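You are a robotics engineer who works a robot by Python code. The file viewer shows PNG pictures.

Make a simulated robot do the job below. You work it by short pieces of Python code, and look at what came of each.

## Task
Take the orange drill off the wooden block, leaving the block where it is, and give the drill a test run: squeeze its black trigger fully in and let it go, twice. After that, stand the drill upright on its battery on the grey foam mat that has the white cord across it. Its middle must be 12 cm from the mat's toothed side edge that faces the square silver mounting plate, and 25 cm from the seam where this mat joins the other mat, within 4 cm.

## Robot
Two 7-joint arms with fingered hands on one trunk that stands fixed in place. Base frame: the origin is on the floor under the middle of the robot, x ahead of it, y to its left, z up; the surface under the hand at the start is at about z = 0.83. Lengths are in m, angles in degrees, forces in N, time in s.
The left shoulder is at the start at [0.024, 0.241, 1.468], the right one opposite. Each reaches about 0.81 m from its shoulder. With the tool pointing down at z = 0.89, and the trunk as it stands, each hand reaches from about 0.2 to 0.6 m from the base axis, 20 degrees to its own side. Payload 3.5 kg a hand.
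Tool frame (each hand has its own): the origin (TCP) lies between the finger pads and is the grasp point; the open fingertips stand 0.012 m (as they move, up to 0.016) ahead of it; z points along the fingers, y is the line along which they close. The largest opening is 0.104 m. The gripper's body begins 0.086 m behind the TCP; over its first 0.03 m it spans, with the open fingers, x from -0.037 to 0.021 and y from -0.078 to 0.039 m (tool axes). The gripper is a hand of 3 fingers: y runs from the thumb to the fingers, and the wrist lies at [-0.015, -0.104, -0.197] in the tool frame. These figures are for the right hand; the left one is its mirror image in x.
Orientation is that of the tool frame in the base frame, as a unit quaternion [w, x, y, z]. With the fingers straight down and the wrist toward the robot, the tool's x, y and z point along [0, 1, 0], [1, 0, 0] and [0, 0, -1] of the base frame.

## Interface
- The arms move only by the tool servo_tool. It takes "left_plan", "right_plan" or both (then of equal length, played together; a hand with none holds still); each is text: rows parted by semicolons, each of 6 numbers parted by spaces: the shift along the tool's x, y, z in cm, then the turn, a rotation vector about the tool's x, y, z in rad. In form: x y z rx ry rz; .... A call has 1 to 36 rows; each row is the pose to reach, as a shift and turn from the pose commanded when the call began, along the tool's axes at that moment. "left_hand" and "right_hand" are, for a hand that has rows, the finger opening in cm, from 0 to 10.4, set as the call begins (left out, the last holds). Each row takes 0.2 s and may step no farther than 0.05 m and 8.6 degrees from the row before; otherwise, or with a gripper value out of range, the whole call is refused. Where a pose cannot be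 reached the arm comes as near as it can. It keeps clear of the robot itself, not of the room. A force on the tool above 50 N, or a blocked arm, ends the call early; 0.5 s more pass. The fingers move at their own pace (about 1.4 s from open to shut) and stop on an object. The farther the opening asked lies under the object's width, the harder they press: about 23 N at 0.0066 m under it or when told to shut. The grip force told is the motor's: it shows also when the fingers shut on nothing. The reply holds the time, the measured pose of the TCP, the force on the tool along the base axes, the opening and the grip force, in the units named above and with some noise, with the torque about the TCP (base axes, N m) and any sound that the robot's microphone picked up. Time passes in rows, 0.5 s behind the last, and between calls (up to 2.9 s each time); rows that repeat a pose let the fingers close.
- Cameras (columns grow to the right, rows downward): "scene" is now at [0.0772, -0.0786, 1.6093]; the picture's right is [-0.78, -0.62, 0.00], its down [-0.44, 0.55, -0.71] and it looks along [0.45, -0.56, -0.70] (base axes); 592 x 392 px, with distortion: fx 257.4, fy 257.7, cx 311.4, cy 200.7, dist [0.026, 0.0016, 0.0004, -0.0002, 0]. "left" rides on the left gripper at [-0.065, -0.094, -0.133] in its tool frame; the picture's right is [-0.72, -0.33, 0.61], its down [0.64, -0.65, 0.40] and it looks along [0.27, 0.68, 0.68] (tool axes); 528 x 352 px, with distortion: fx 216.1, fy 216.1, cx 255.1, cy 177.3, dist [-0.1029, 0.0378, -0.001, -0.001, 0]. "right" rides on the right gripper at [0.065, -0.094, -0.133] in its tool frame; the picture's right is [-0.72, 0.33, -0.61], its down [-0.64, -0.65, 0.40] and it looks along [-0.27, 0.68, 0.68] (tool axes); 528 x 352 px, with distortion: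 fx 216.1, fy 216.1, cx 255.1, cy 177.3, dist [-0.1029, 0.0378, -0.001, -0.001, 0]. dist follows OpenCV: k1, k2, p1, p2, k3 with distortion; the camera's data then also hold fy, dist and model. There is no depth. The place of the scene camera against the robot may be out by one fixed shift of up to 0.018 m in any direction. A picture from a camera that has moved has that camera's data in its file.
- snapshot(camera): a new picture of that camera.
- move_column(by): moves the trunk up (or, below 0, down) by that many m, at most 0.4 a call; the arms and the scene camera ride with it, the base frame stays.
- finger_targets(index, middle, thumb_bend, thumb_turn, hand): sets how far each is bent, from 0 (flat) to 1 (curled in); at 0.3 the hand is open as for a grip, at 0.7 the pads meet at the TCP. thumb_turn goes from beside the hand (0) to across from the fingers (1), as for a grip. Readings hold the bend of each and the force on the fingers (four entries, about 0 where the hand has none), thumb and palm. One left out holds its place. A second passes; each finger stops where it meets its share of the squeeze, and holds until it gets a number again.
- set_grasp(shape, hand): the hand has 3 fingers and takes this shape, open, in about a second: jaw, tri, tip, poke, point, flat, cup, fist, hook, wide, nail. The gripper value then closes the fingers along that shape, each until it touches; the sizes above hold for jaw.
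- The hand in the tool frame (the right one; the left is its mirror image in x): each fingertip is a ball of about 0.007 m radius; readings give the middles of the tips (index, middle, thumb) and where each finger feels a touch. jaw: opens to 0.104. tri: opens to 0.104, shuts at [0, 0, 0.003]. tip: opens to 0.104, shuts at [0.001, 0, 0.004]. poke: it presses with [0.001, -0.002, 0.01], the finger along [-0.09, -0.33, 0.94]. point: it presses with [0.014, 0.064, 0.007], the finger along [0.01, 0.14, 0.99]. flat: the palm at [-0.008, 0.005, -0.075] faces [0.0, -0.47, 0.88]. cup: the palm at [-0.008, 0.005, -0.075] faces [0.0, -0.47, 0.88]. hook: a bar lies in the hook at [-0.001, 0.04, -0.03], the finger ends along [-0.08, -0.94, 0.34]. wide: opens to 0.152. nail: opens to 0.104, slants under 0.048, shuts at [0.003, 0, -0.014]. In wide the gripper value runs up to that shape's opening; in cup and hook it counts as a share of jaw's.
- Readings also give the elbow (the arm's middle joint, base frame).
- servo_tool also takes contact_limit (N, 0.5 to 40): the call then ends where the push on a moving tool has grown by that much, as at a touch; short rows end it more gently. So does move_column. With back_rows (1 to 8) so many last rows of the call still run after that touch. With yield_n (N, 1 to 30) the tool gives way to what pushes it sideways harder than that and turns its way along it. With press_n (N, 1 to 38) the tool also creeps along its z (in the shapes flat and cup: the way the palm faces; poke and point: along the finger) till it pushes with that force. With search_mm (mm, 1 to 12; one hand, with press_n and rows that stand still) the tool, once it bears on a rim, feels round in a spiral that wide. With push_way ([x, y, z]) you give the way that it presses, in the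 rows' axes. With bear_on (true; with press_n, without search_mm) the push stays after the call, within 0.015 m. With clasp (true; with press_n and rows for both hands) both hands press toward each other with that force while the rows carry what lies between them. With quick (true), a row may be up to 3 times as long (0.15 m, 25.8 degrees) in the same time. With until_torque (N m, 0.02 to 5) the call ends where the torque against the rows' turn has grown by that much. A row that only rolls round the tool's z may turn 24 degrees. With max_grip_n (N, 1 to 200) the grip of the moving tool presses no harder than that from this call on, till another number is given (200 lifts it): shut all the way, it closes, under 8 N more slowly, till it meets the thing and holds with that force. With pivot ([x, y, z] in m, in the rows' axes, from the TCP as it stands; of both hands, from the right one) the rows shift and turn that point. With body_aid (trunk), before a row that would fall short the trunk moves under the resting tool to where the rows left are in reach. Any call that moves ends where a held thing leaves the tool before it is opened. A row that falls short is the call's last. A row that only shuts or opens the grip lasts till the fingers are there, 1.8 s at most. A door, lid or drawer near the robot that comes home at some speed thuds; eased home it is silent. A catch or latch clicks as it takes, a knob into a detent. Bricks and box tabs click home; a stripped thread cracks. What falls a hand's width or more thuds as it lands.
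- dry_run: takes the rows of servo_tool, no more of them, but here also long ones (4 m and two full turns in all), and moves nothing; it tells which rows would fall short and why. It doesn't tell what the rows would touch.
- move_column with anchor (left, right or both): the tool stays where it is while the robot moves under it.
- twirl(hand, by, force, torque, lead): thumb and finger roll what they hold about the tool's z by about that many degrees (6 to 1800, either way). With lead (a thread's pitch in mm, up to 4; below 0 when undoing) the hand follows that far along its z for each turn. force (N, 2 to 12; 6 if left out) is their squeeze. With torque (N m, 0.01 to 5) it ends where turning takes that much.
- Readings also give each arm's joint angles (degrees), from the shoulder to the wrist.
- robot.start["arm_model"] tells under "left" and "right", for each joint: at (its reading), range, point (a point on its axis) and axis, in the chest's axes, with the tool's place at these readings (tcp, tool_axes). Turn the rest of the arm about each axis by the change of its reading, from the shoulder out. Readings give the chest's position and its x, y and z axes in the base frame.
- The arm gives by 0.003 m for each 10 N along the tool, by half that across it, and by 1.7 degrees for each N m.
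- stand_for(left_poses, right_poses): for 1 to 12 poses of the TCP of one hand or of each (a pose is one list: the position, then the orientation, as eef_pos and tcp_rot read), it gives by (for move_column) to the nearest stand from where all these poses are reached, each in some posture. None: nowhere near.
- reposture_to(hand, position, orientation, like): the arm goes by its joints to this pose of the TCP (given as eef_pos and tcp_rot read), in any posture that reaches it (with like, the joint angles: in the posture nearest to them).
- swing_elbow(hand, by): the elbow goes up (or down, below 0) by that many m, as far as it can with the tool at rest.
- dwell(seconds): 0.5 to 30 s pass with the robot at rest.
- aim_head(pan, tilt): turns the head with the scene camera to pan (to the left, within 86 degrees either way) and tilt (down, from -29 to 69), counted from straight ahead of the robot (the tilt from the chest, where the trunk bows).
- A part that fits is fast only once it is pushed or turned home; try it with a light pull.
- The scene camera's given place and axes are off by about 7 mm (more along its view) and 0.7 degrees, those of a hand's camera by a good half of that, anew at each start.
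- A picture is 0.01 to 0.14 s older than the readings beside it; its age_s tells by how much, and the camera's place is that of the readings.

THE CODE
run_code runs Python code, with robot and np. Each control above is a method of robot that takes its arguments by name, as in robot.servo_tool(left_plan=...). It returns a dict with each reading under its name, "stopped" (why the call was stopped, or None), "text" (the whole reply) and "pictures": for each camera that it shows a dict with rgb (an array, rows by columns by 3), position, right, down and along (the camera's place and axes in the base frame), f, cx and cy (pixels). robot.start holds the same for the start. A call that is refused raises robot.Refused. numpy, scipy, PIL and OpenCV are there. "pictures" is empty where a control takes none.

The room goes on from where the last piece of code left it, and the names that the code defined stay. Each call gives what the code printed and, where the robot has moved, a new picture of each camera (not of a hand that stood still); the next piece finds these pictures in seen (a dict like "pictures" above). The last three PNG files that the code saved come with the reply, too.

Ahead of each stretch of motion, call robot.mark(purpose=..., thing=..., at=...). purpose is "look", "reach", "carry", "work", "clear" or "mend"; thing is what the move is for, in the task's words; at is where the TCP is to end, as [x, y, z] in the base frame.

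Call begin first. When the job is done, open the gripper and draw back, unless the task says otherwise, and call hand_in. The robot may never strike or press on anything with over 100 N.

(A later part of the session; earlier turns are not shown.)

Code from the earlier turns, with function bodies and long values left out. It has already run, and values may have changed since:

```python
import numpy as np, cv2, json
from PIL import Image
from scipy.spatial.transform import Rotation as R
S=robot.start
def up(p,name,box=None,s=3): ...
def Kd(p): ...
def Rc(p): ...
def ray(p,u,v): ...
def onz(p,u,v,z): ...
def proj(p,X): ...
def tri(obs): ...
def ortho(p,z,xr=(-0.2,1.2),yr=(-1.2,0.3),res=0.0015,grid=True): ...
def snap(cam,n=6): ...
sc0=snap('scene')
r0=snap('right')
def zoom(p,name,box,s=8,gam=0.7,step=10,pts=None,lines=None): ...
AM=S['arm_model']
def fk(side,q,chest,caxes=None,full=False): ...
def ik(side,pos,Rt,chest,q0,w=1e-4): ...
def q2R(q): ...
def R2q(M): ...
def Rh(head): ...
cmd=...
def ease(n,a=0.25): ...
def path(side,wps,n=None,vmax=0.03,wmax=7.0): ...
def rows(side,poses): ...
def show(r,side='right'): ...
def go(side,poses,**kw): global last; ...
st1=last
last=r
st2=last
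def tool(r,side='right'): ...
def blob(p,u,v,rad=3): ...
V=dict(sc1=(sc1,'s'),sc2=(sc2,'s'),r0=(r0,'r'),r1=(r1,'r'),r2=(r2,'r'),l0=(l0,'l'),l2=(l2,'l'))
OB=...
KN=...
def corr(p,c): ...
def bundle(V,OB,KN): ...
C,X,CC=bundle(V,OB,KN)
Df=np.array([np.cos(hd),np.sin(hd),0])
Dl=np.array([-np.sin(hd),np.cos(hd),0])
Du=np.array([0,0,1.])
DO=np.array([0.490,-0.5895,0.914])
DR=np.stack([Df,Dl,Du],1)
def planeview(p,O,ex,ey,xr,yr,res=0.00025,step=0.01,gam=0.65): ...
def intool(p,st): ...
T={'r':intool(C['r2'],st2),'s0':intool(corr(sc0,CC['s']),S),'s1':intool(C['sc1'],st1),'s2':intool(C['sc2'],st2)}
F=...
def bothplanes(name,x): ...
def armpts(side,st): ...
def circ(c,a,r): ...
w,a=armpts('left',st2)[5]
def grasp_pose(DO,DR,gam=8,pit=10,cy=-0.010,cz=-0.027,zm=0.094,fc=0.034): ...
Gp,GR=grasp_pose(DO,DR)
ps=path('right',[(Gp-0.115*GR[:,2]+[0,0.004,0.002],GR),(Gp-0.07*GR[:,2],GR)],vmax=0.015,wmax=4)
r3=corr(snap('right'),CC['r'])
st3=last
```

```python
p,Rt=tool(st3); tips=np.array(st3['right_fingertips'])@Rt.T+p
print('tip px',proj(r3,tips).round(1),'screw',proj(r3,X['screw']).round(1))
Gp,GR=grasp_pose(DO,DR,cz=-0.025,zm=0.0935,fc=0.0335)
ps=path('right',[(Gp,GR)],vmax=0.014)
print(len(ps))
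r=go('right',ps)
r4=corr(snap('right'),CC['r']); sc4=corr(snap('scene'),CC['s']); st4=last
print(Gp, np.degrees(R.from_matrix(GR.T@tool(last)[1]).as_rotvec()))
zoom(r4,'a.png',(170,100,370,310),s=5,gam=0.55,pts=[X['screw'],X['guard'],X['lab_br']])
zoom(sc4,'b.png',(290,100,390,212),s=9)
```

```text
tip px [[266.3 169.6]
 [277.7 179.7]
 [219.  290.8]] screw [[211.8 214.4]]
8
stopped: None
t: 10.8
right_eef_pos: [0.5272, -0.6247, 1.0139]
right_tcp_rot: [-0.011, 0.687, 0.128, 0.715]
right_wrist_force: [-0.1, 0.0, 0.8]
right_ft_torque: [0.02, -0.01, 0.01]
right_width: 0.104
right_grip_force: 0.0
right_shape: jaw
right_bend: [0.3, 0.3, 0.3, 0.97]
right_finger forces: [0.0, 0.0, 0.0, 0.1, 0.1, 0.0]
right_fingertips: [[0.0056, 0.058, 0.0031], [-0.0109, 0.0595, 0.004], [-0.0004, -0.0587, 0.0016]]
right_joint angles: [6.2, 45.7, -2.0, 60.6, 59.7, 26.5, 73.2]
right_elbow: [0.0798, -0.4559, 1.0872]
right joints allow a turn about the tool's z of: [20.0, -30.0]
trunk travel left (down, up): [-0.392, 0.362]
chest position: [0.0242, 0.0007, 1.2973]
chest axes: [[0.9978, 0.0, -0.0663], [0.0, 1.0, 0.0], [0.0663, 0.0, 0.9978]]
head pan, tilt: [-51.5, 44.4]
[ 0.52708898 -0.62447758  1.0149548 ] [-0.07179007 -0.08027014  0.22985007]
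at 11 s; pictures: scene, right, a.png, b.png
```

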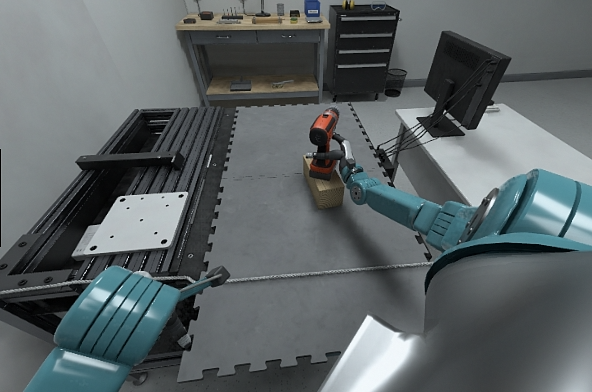

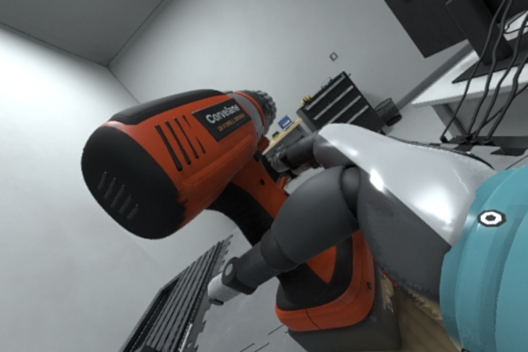

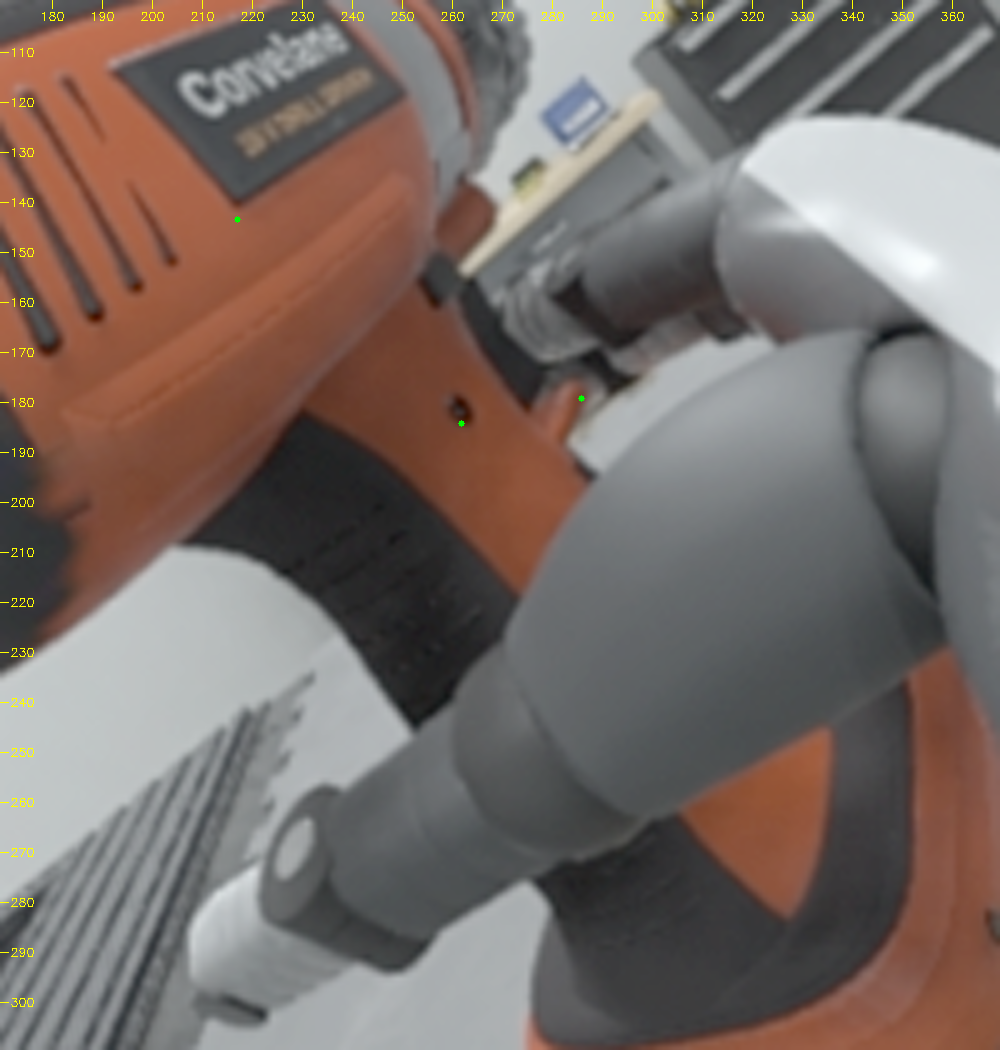

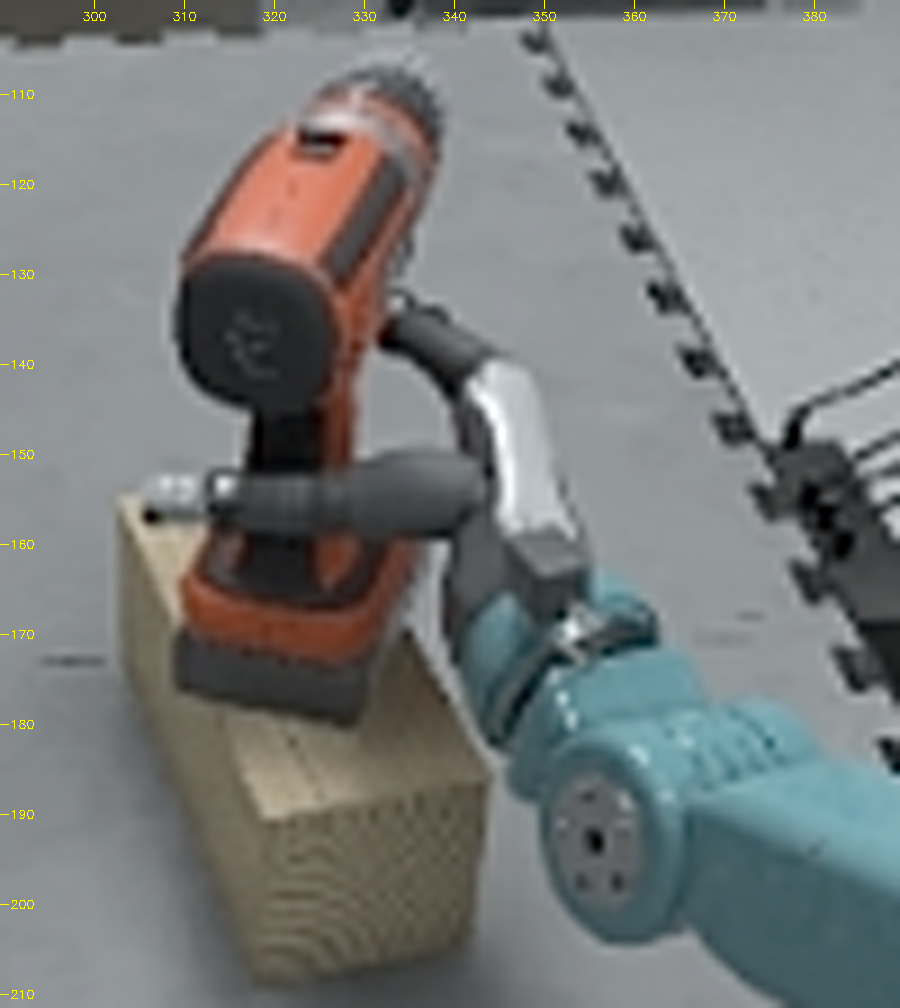

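```python
def uncorr(p,c):
    q=dict(p); M2=Rc(p); M=R.from_rotvec(-c[3:6]).as_matrix()@M2; q['right'],q['down'],q['along']=M; q['position']=p['position']-M.T@c[:3]; return q
V['r3']=(uncorr(r3,CC['r']),'r'); V['r4']=(uncorr(r4,CC['r']),'r')
OB['screw'].update(r3=(212,214.2),r4=(261.5,181.5)); OB['lab_br'].update(r3=(172.3,191.3),r4=(217.3,140.3)); OB['lab_tr'].update(r3=(154.5,173.5),r4=(191.5,113.5))
OB['guard'].update(r3=(238.6,204.8),r4=(285.2,175.9)); OB['vent_b'].update(r4=(179.5,169.3))
OB['lab_bf']=dict(r2=(194.7,196),r3=(205.8,165.5),r4=(252,119)); OB['lab_tf']=dict(r2=(183,186),r3=(191.5,150.3))
OB['bscrew']=dict(r1=(348.2,334.8),r3=(288,292.8))
C,X,CC=bundle(V,OB,KN)
p,Rt=tool(st4)
for n in ['screw','lab_br','lab_tr','lab_bf','lab_tf','vent_b','guard','trig_lo','cap','sw','bat_rr','bat_rl','bscrew']: print(n,'D',(DR.T@(X[n]-DO)*1000).round(1),'tool',(Rt.T@(X[n]-p)*1000).round(1))
print('cam',Rt.T@(C['r4']['position']-p), Rt.T@(V['r4'][0]['position']-p))
print('mid axis in D',(DR.T@(p+Rt@np.array([-0.0105,0.0197,-0.021])-DO)*1000).round(1))
Image.fromarray(planeview(C['r4'],DO-0.010*Dl,Df,Du,(-0.02,0.12),(0.06,0.16),res=0.00012)).save('b.png')
```

```text
cost 16.54075739339283
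[[-0.0021  0.0039 -0.003  -0.0083  0.0068  0.0003]
 [-0.0009  0.0021  0.0006 -0.0044  0.0029  0.003 ]
 [ 0.0004 -0.0011  0.0018  0.0001 -0.0033 -0.0003]]
screw [ 0.4853 -0.6258  1.0356] [np.float64(0.0), np.float64(0.0), np.float64(0.2), np.float64(0.2)]
lab_br [ 0.4669 -0.6095  1.0697] [np.float64(0.1), np.float64(0.4), np.float64(0.2), np.float64(0.2)]
lab_tr [ 0.4678 -0.6097  1.0877] [np.float64(0.5), np.float64(0.0), np.float64(0.3), np.float64(0.1)]
vent_b [ 0.458  -0.5814  1.0686] [np.float64(0.2), np.float64(0.1), np.float64(0.1)]
vent_t [ 0.4603 -0.5878  1.0885] [np.float64(0.0), np.float64(0.0)]
str_b [ 0.4603 -0.5807  1.0938] [np.float64(0.2), np.float64(0.5), np.float64(0.4), np.float64(0.6)]
str_t [ 0.4675 -0.577   1.1034] [np.float64(0.2), np.float64(0.2)]
blab_fr [ 0.5074 -0.6825  0.9621] [np.float64(0.3), np.float64(0.4)]
blab_fl [ 0.535  -0.6699  0.9641] [np.float64(0.2), np.float64(0.3)]
guard [ 0.5022 -0.6583  1.0208] [np.float64(0.4), np.float64(0.2), np.float64(0.3), np.float64(0.4)]
trig_lo [ 0.5092 -0.6604  1.0246] [np.float64(0.2), np.float64(0.2)]
blk_tr [ 0.4105 -0.6158  0.9096] [np.float64(0.0), np.float64(0.0), np.float64(0.1)]
blk_br [ 0.4125 -0.6156  0.8241] [np.float64(0.2), np.float64(0.4), np.float64(0.3)]
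blk_tl [ 0.4568 -0.5442  0.9131] [np.float64(0.3), np.float64(0.2), np.float64(0.2)]
blk_bl [ 0.4624 -0.5493  0.8251] [np.float64(0.1), np.float64(0.4), np.float64(0.2)]
bat_rr [ 0.4592 -0.6002  0.9161] [np.float64(0.1), np.float64(0.2), np.float64(0.3)]
bat_rl [ 0.523  -0.5787  0.9147] [np.float64(0.0), np.float64(0.2), np.float64(0.2)]
cap [ 0.4789 -0.561   1.0794] [np.float64(0.6), np.float64(0.7), np.float64(0.6), np.float64(0.3)]
sw [ 0.5022 -0.6271  1.1124] [np.float64(0.1), np.float64(0.1), np.float64(0.4)]
h0 [ 0.8565 -0.2968  0.8416] [np.float64(0.1), np.float64(0.2), np.float64(0.1), np.float64(0.2), np.float64(0.3)]
h1 [ 0.991  -0.1667  0.8388] [np.float64(0.1), np.float64(0.0), np.float64(0.2), np.float64(0.1), np.float64(0.0)]
h2 [ 0.8526 -0.0297  0.8385] [np.float64(0.1), np.float64(0.1), np.float64(0.1), np.float64(0.3)]
h3 [ 0.7196 -0.1615  0.8401] [np.float64(0.2), np.float64(0.4), np.float64(0.2), np.float64(0.2), np.float64(0.0)]
h4 [ 0.8514 -0.1611  0.8408] [np.float64(0.1), np.float64(0.1), np.float64(0.1), np.float64(0.1), np.float64(0.1)]
lab_bf [ 0.4814 -0.651   1.0692] [np.float64(0.9), np.float64(0.3), np.float64(0.6)]
lab_tf [ 0.4834 -0.6519  1.0876] [np.float64(0.0), np.float64(0.0)]
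bscrew [ 0.462  -0.6159  0.9508] [np.float64(0.1), np.float64(0.1)]
screw D [ 32.7 -16.5 121.6] tool [ 23.6  -3.3 -40.7]
lab_br D [ 11.2 -28.5 155.7] tool [ 60.8 -16.8 -54.8]
lab_tr D [ 11.7 -27.6 173.7] tool [ 78.4 -13.5 -53.5]
lab_bf D [ 55.1 -28.5 155.2] tool [ 52.8  25.9 -48.8]
lab_tf D [ 56.7 -26.9 173.6] tool [ 70.7  30.3 -46.6]
vent_b D [-18.2 -27.5 154.6] tool [ 64.7 -45.9 -58. ]
guard D [ 68.9 -11.4 106.8] tool [  2.8  28.8 -31. ]
trig_lo D [ 73.2  -5.4 110.6] tool [  5.9  32.8 -24.4]
cap D [-30.5  -1.  165.4] tool [ 77.5 -59.8 -33.2]
sw D [ 39.5  -1.  198.4] tool [ 98.1  14.1 -22.7]
bat_rr D [ -0.1 -32.6   2.1] tool [-88.7 -53.1 -64. ]
bat_rl D [ 0.8 34.7  0.7] tool [-90.2 -61.9   2.7]
bscrew D [ 15.6 -35.2  36.8] tool [-57.2 -31.6 -63.6]
cam [ 0.06333887 -0.0945195  -0.13060592] [ 0.06457311 -0.09280229 -0.13259403]
mid axis in D [63.7 -0.2 92.4]
at 11 s; pictures: b.png
```

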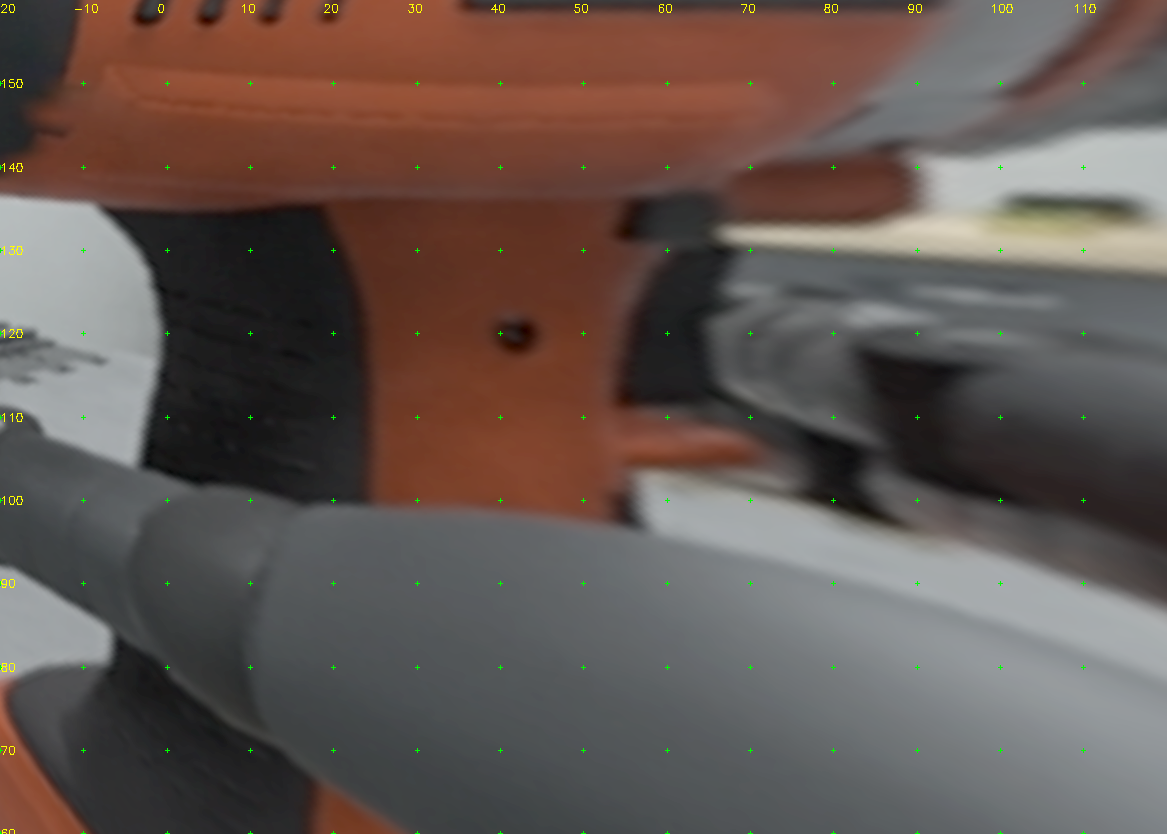

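```python
r=robot.finger_targets(middle=0.59,thumb_bend=0.355,hand='right'); last=r; show(r)
r5=corr(snap('right'),CC['r']); st5=last
zoom(r5,'a.png',(200,120,350,300),s=6,gam=0.55)
```

```text
stopped: None
t: 11.9
right_eef_pos: [0.527, -0.6249, 1.0139]
right_tcp_rot: [-0.012, 0.687, 0.128, 0.715]
right_wrist_force: [-0.2, 0.0, -0.2]
right_mean force: [0.08, -0.01, 0.0]
right_ft_torque: [0.0, 0.01, 0.01]
right_width: 0.0968
right_grip_force: 0.1
right_shape: fingers
right_bend: [0.3, 0.58, 0.37, 0.97]
right_finger forces: [0.0, 0.0, 0.1, 0.0, 0.1, 0.0]
right_fingertips: [[0.0056, 0.058, 0.0031], [-0.0112, 0.0228, 0.0037], [0.0015, -0.053, 0.0028]]
right_joint angles: [6.1, 45.7, -2.0, 60.6, 59.8, 26.5, 73.2]
right_elbow: [0.0798, -0.4559, 1.0872]
trunk travel left (down, up): [-0.392, 0.362]
chest position: [0.0242, 0.0007, 1.2973]
chest axes: [[0.9978, 0.0, -0.0663], [0.0, 1.0, 0.0], [0.0663, 0.0, 0.9978]]
head pan, tilt: [-51.5, 44.4]
at 12 s; pictures: scene, right, a.png
```

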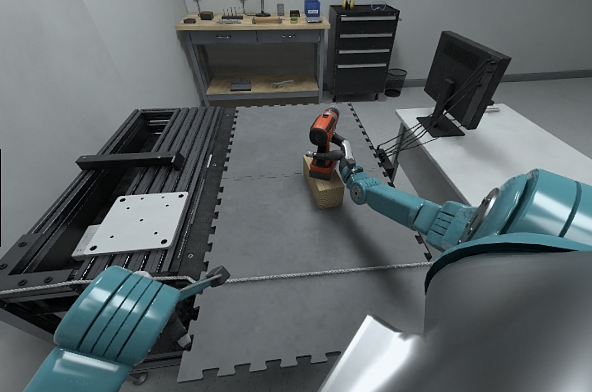

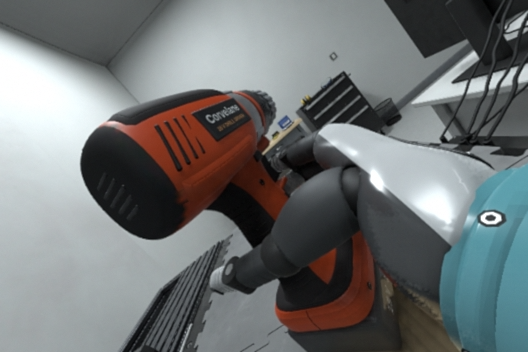

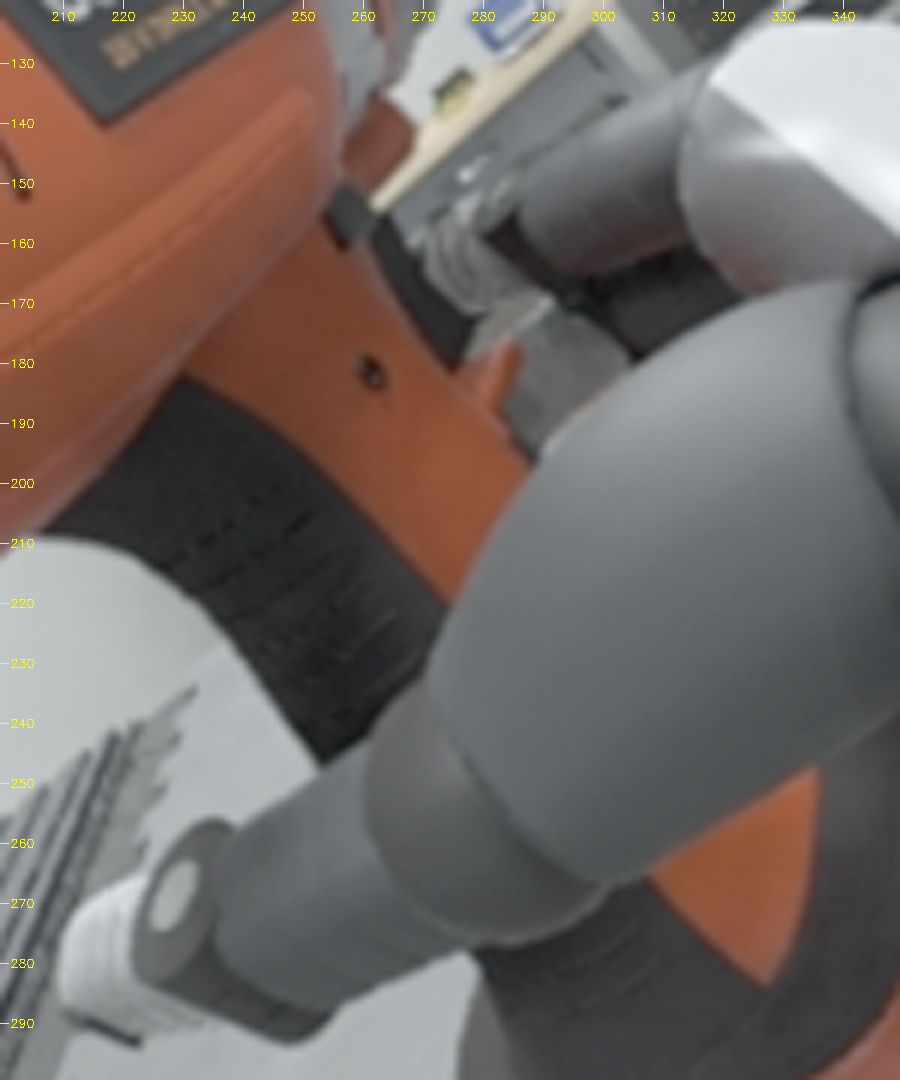

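```python
T['r']=intool(C['r4'],st4)
t5=dict(T['r']); t5['rgb']=snap('right',12)['rgb']
ims=[planeview(t5,np.array([x,0,0]),np.array([0,1.,0]),np.array([0,0,1.]),(-0.02,0.08),(-0.08,0.02),res=0.00015,gam=0.5) for x in [-0.0108]]
t0=dict(T['r']); t0['rgb']=r0['rgb']
ims+=[planeview(t0,np.array([-0.0108,0,0]),np.array([0,1.,0]),np.array([0,0,1.]),(-0.02,0.08),(-0.08,0.02),res=0.00015,gam=0.5)]
Image.fromarray(np.hstack(ims)).save('a.png')
zoom(t5,'b.png',(255,135,335,205),s=14,gam=0.5,step=5,pts=np.array(st5['right_fingertips'])[:2])
sc5=corr(snap('scene'),CC['s'])
zoom(sc5,'c.png',(298,122,362,178),s=15,gam=0.5,step=5)
```

```text
at 12 s; pictures: a.png, b.png, c.png
```

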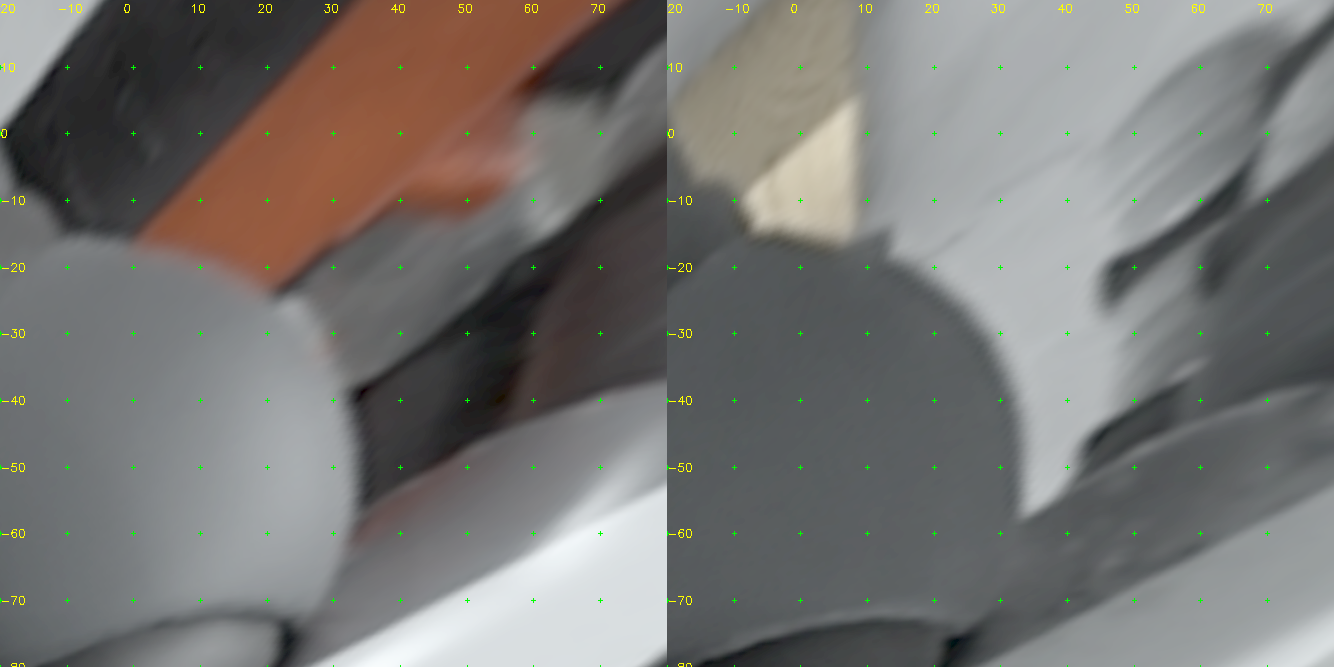

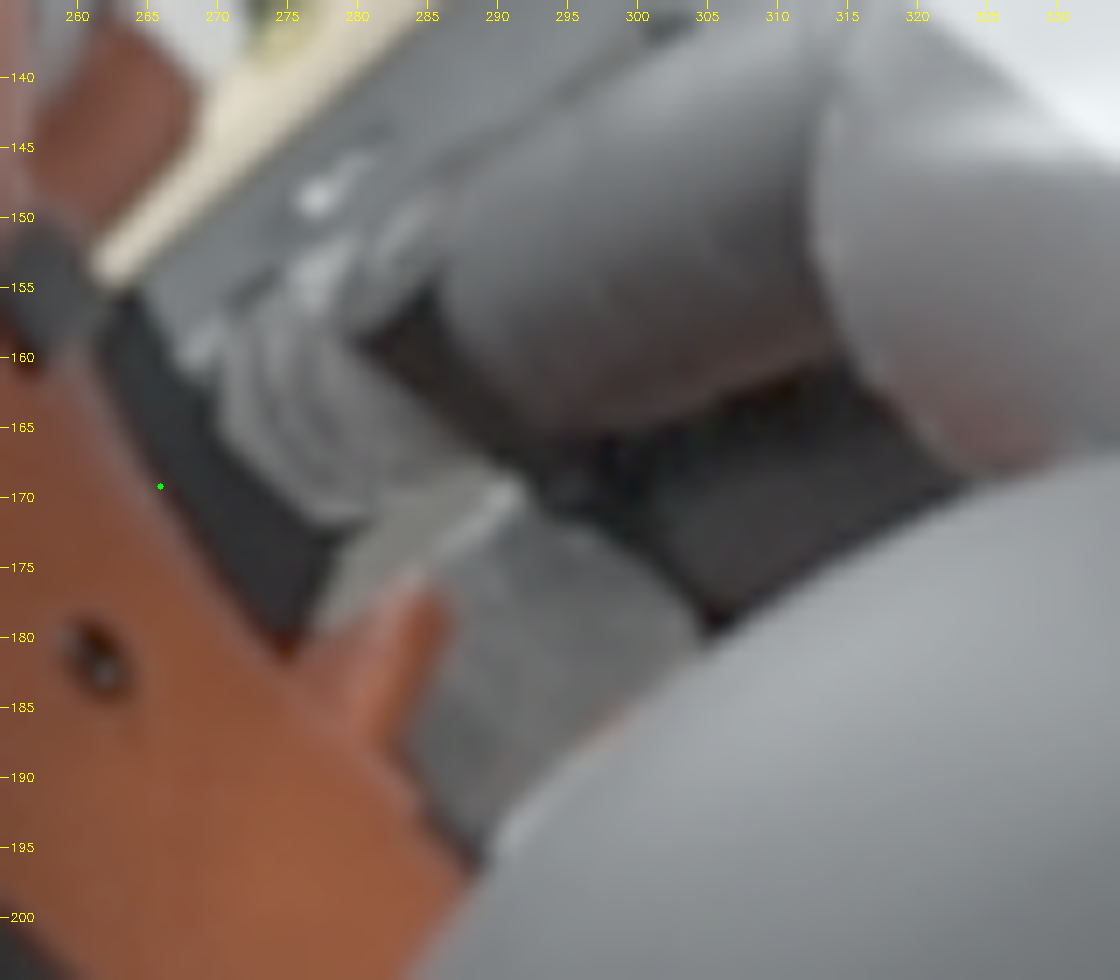

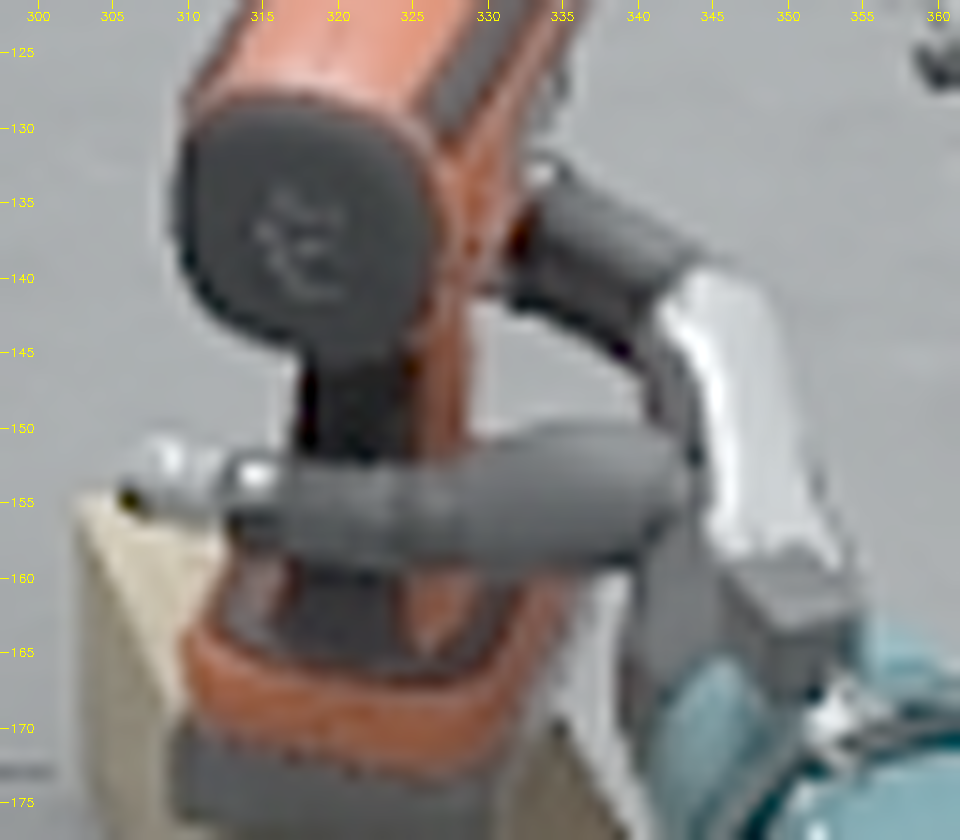

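```python
r=robot.finger_targets(index=0.38,middle=0.69,thumb_bend=0.42,hand='right'); last=r; show(r)
r6=corr(snap('right',10),CC['r']); st6=last
t6=dict(T['r']); t6['rgb']=r6['rgb']
zoom(t6,'a.png',(200,120,350,300),s=6,gam=0.55)
zoom(t6,'b.png',(255,135,335,205),s=14,gam=0.5,step=5,pts=np.array(st6['right_fingertips'])[:2])
sc6=corr(snap('scene'),CC['s'])
zoom(sc6,'c.png',(298,122,362,178),s=15,gam=0.5,step=5)
```

```text
stopped: None
t: 13.0
right_eef_pos: [0.527, -0.6249, 1.0139]
right_tcp_rot: [-0.012, 0.687, 0.128, 0.715]
right_wrist_force: [0.5, 0.2, 0.2]
right_mean force: [0.22, 0.08, 0.26]
right_ft_torque: [0.04, 0.01, -0.05]
right_width: 0.0781
right_grip_force: 0.0
right_shape: fingers
right_bend: [0.38, 0.69, 0.45, 0.98]
right_finger forces: [0.1, 0.0, 0.1, 0.0, 0.1, 0.1]
right_fingertips: [[0.0061, 0.0484, 0.0034], [-0.0109, 0.0085, 0.0041], [0.0029, -0.0448, 0.0029]]
right_joint angles: [6.1, 45.7, -2.0, 60.6, 59.8, 26.5, 73.2]
right_elbow: [0.0798, -0.4559, 1.0872]
trunk travel left (down, up): [-0.392, 0.362]
chest position: [0.0242, 0.0007, 1.2973]
chest axes: [[0.9978, 0.0, -0.0663], [0.0, 1.0, 0.0], [0.0663, 0.0, 0.9978]]
head pan, tilt: [-51.5, 44.4]
at 13 s; pictures: scene, right, a.png, b.png, c.png
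```

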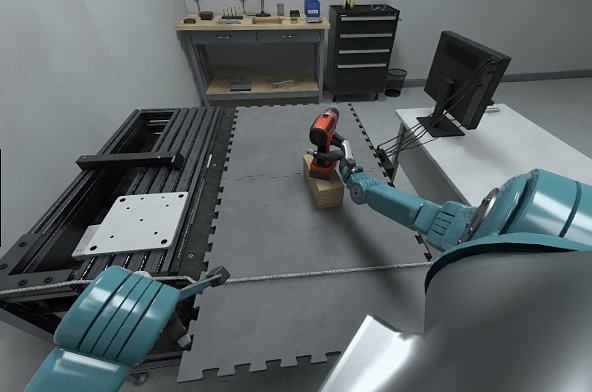

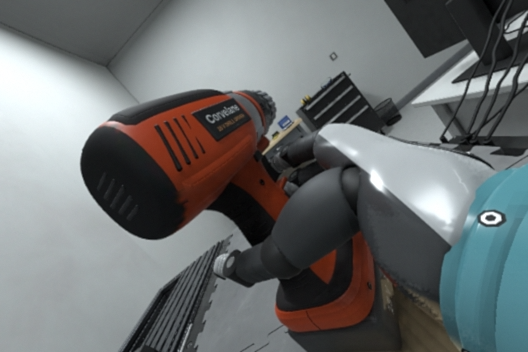

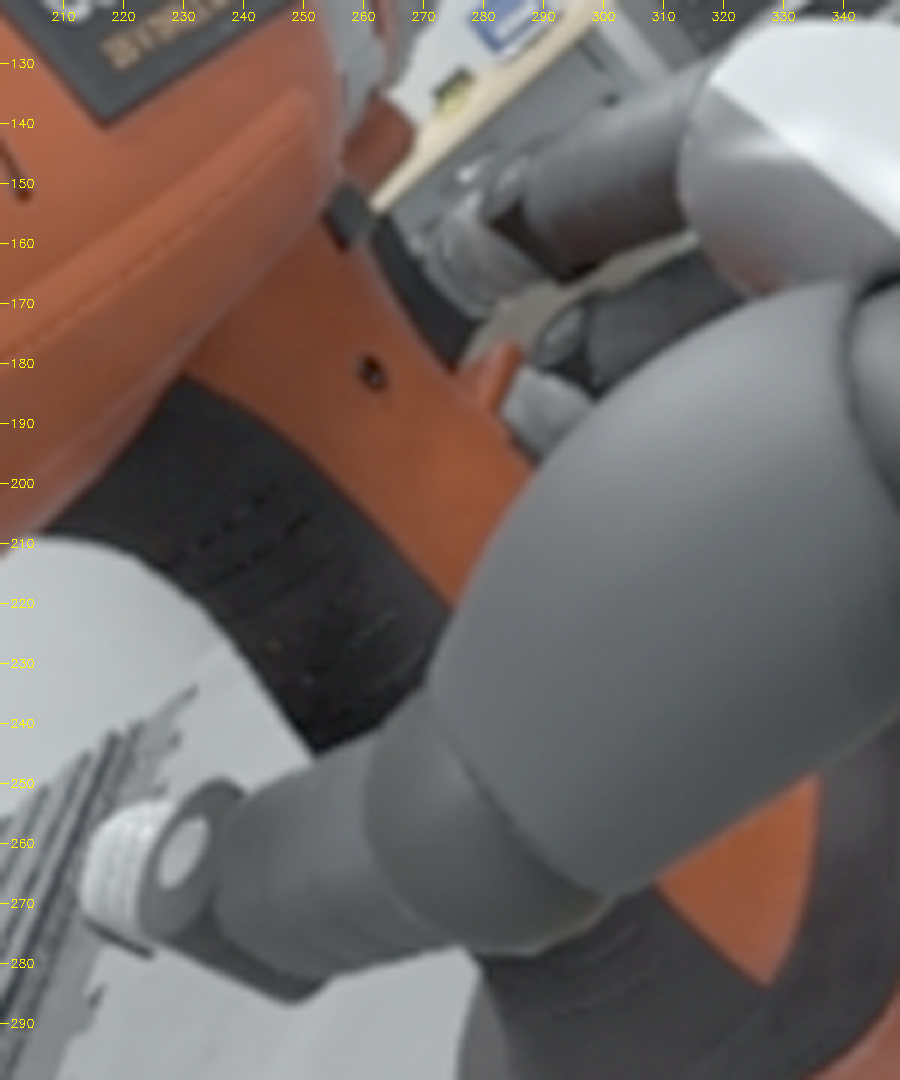

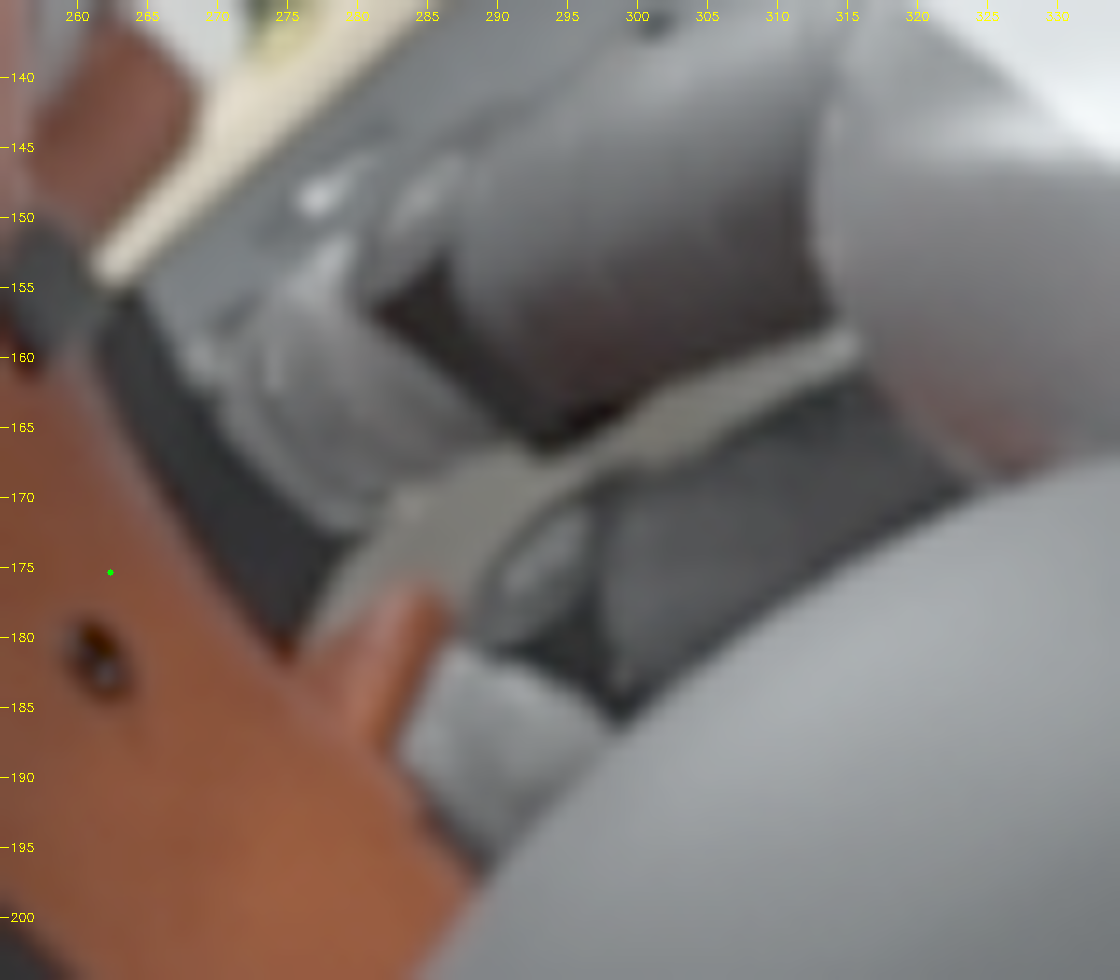

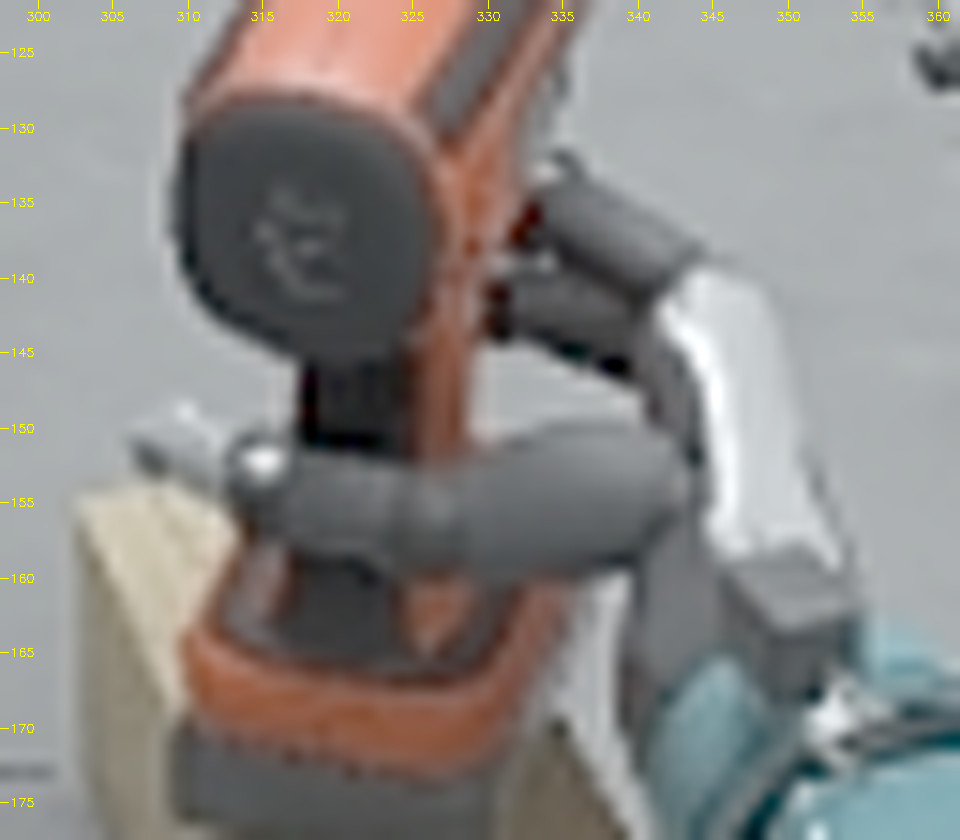

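```python
def onx(p,u,v,x):
    o,r=ray(p,u,v); return (o+r*(x-o[0])/r[0])*1000
s6=intool(sc6,st6)
for x in (-0.001,-0.002,-0.003): print('mid pip',onx(t6,293,174.5,x).round(1))
print('tri', tri([(t6,293,174.5),(s6,333,139.2)]))
for x in (0.0195,0.0186,0.0175): print('idx pip open',onx(t6,283.5,149.8,x).round(1),'now',onx(t6,284.7,148.5,x).round(1))
print('tri', tri([(t6,284.7,148.5),(s6,334,132.8)]))
for x in (0.010,0.012,0.014): print('thumb dip',onx(t6,228.3,269.3,x).round(1),onx(t6,230.3,261.3,x).round(1))
print('tri', tri([(t6,230.3,261.3),(s6,315,152.2)]))
print('hub',tri([(t6,281,254),(s6,326,155.7)]))
```

```text
mid pip [ -1.   32.4 -34.5]
mid pip [ -2.   34.4 -33. ]
mid pip [ -3.   36.3 -31.5]
tri (array([ 0.00210857,  0.03019635, -0.03890134]), [0.0025, 0.0025])
idx pip open [ 19.5  34.7 -43.1] now [ 19.5  35.6 -44.1]
idx pip open [ 18.6  37.4 -41.3] now [ 18.6  38.2 -42.3]
idx pip open [ 17.5  40.6 -39.1] now [ 17.5  41.5 -40.1]
tri (array([ 0.0159413 ,  0.04626435, -0.03705613]), [0.0001, 0.0001])
thumb dip [ 10.  -52.  -20.1] [ 10.  -46.7 -18.2]
thumb dip [ 12.  -53.6 -24.3] [ 12.  -48.5 -22.4]
thumb dip [ 14.  -55.2 -28.4] [ 14.  -50.3 -26.6]
tri (array([ 0.00959473, -0.04733434, -0.01842909]), [0.0007, 0.0007])
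hub (array([ 0.00255613, -0.04276075, -0.05152012]), [0.0004, 0.0004])
at 13 s; pictures: none, as the robot has not moved
```

```python
def grasp2(gam,pit,rol,cy,cz,zm):
    g=np.radians(gam)
    y=np.array([np.cos(g),-np.sin(g),0]); z=np.array([np.sin(g),np.cos(g),0]); x=np.array([0,0,1.])
    M=np.stack([x,y,z],1)@R.from_rotvec([0,np.radians(rol),0]).as_matrix()@R.from_rotvec([0,0,-np.radians(pit)]).as_matrix()
    t=np.array([0.0335,0,0])-M@np.array([-0.005,cy,cz])
    t[2]=zm-(M@np.array([-0.0108,0.030,-0.022]))[2]
    return DO+DR@t,DR@M
G1,GR1=grasp2(5,6.5,2.8,-0.0045,-0.0265,0.0952)
print(G1,cmd['right'][0],'up comps of tool axes',GR1[2].round(3),np.degrees(R.from_matrix(GR.T@GR1).as_rotvec()).round(1))
for lab,(p,Rt) in dict(now=cmd['right'],new=(G1,GR1)).items():
    print(lab,{n:(DR.T@(p+Rt@np.array(pt)/1000-DO)*1000).round(1).tolist() for n,pt in dict(mpip=(-10.6,34.5,-33),mdip=(-10.8,25,-9.3),mtip=(-10.9,8.5,4),ipip=(9.3,42,-40),idip=(7.3,48,-16),itip=(6,48.4,3.4),thub=(4,-44,-53),tdip=(2,-47.5,-20),wrist=(-15,-104,-197)).items()})
```

```text
[ 0.5274762  -0.61836446  1.01760042] [ 0.52708898 -0.62447758  1.0149548 ] up comps of tool axes [0.992 0.113 0.049] [2.6 1.8 3.5]
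now {'mpip': [76.3, -14.1, 95.7], 'mdip': [70.3, 10.7, 94.4], 'mtip': [56.0, 26.1, 91.8], 'ipip': [79.2, -22.1, 116.4], 'idip': [88.7, 0.8, 116.0], 'itip': [91.9, 20.0, 115.3], 'thub': [-5.6, -23.0, 96.0], 'tdip': [-4.1, 10.2, 94.3], 'wrist': [-80.5, -157.2, 63.5]}
new {'mpip': [72.2, -9.8, 95.4], 'mdip': [64.9, 14.6, 95.3], 'mtip': [49.7, 29.4, 93.9], 'ipip': [76.7, -18.3, 115.6], 'idip': [84.9, 5.1, 115.5], 'itip': [87.2, 24.5, 115.2], 'thub': [-8.9, -23.1, 100.0], 'tdip': [-9.3, 10.2, 99.2], 'wrist': [-78.6, -160.1, 67.3]}
at 13 s; pictures: none, as the robot has not moved
```

```python
G1,GR1=grasp2(5,6.5,2.8,-0.005,-0.024,0.0952)
ps=path('right',[(G1,GR1)],n=4)+[(G1+[0,0,0.0006*k],GR1) for k in range(1,6)]
r=go('right',ps,contact_limit=2.0)
print(G1,cmd['right'][0])
r7=corr(snap('right',10),CC['r']); st7=last
t7=dict(T['r']); t7['rgb']=r7['rgb']
zoom(t7,'a.png',(200,120,350,300),s=6,gam=0.55)
zoom(t7,'b.png',(255,135,335,205),s=14,gam=0.5,step=5)
```

```text
stopped: None
t: 15.3
right_eef_pos: [0.5247, -0.6223, 1.0198]
right_tcp_rot: [-0.05, 0.677, 0.126, 0.723]
right_wrist_force: [0.3, -0.5, -0.3]
right_ft_torque: [0.09, -0.02, 0.01]
right_width: 0.0782
right_grip_force: 0.2
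right_shape: fingers
right_bend: [0.38, 0.69, 0.45, 0.98]
right_finger forces: [0.0, 0.6, 0.0, 0.1, 0.0, 0.0]
right_fingertips: [[0.0061, 0.0484, 0.0034], [-0.0109, 0.0085, 0.0041], [0.0029, -0.0448, 0.0029]]
right_touch: [-, [-0.0042, 0.0266, -0.0097], -]
right_joint angles: [4.7, 48.4, -3.8, 62.3, 60.2, 26.3, 79.2]
right_elbow: [0.0751, -0.4651, 1.093]
right joints allow a turn about the tool's z of: [120.0, -30.0]
trunk travel left (down, up): [-0.392, 0.362]
chest position: [0.0243, 0.0007, 1.2973]
chest axes: [[0.9978, 0.0, -0.0664], [0.0, 1.0, 0.0], [0.0664, 0.0, 0.9978]]
head pan, tilt: [-51.5, 44.4]
[ 0.5251785  -0.61946731  1.01760042] [ 0.5251785  -0.61946731  1.02060042]
at 15 s; pictures: scene, right, a.png, b.png
```

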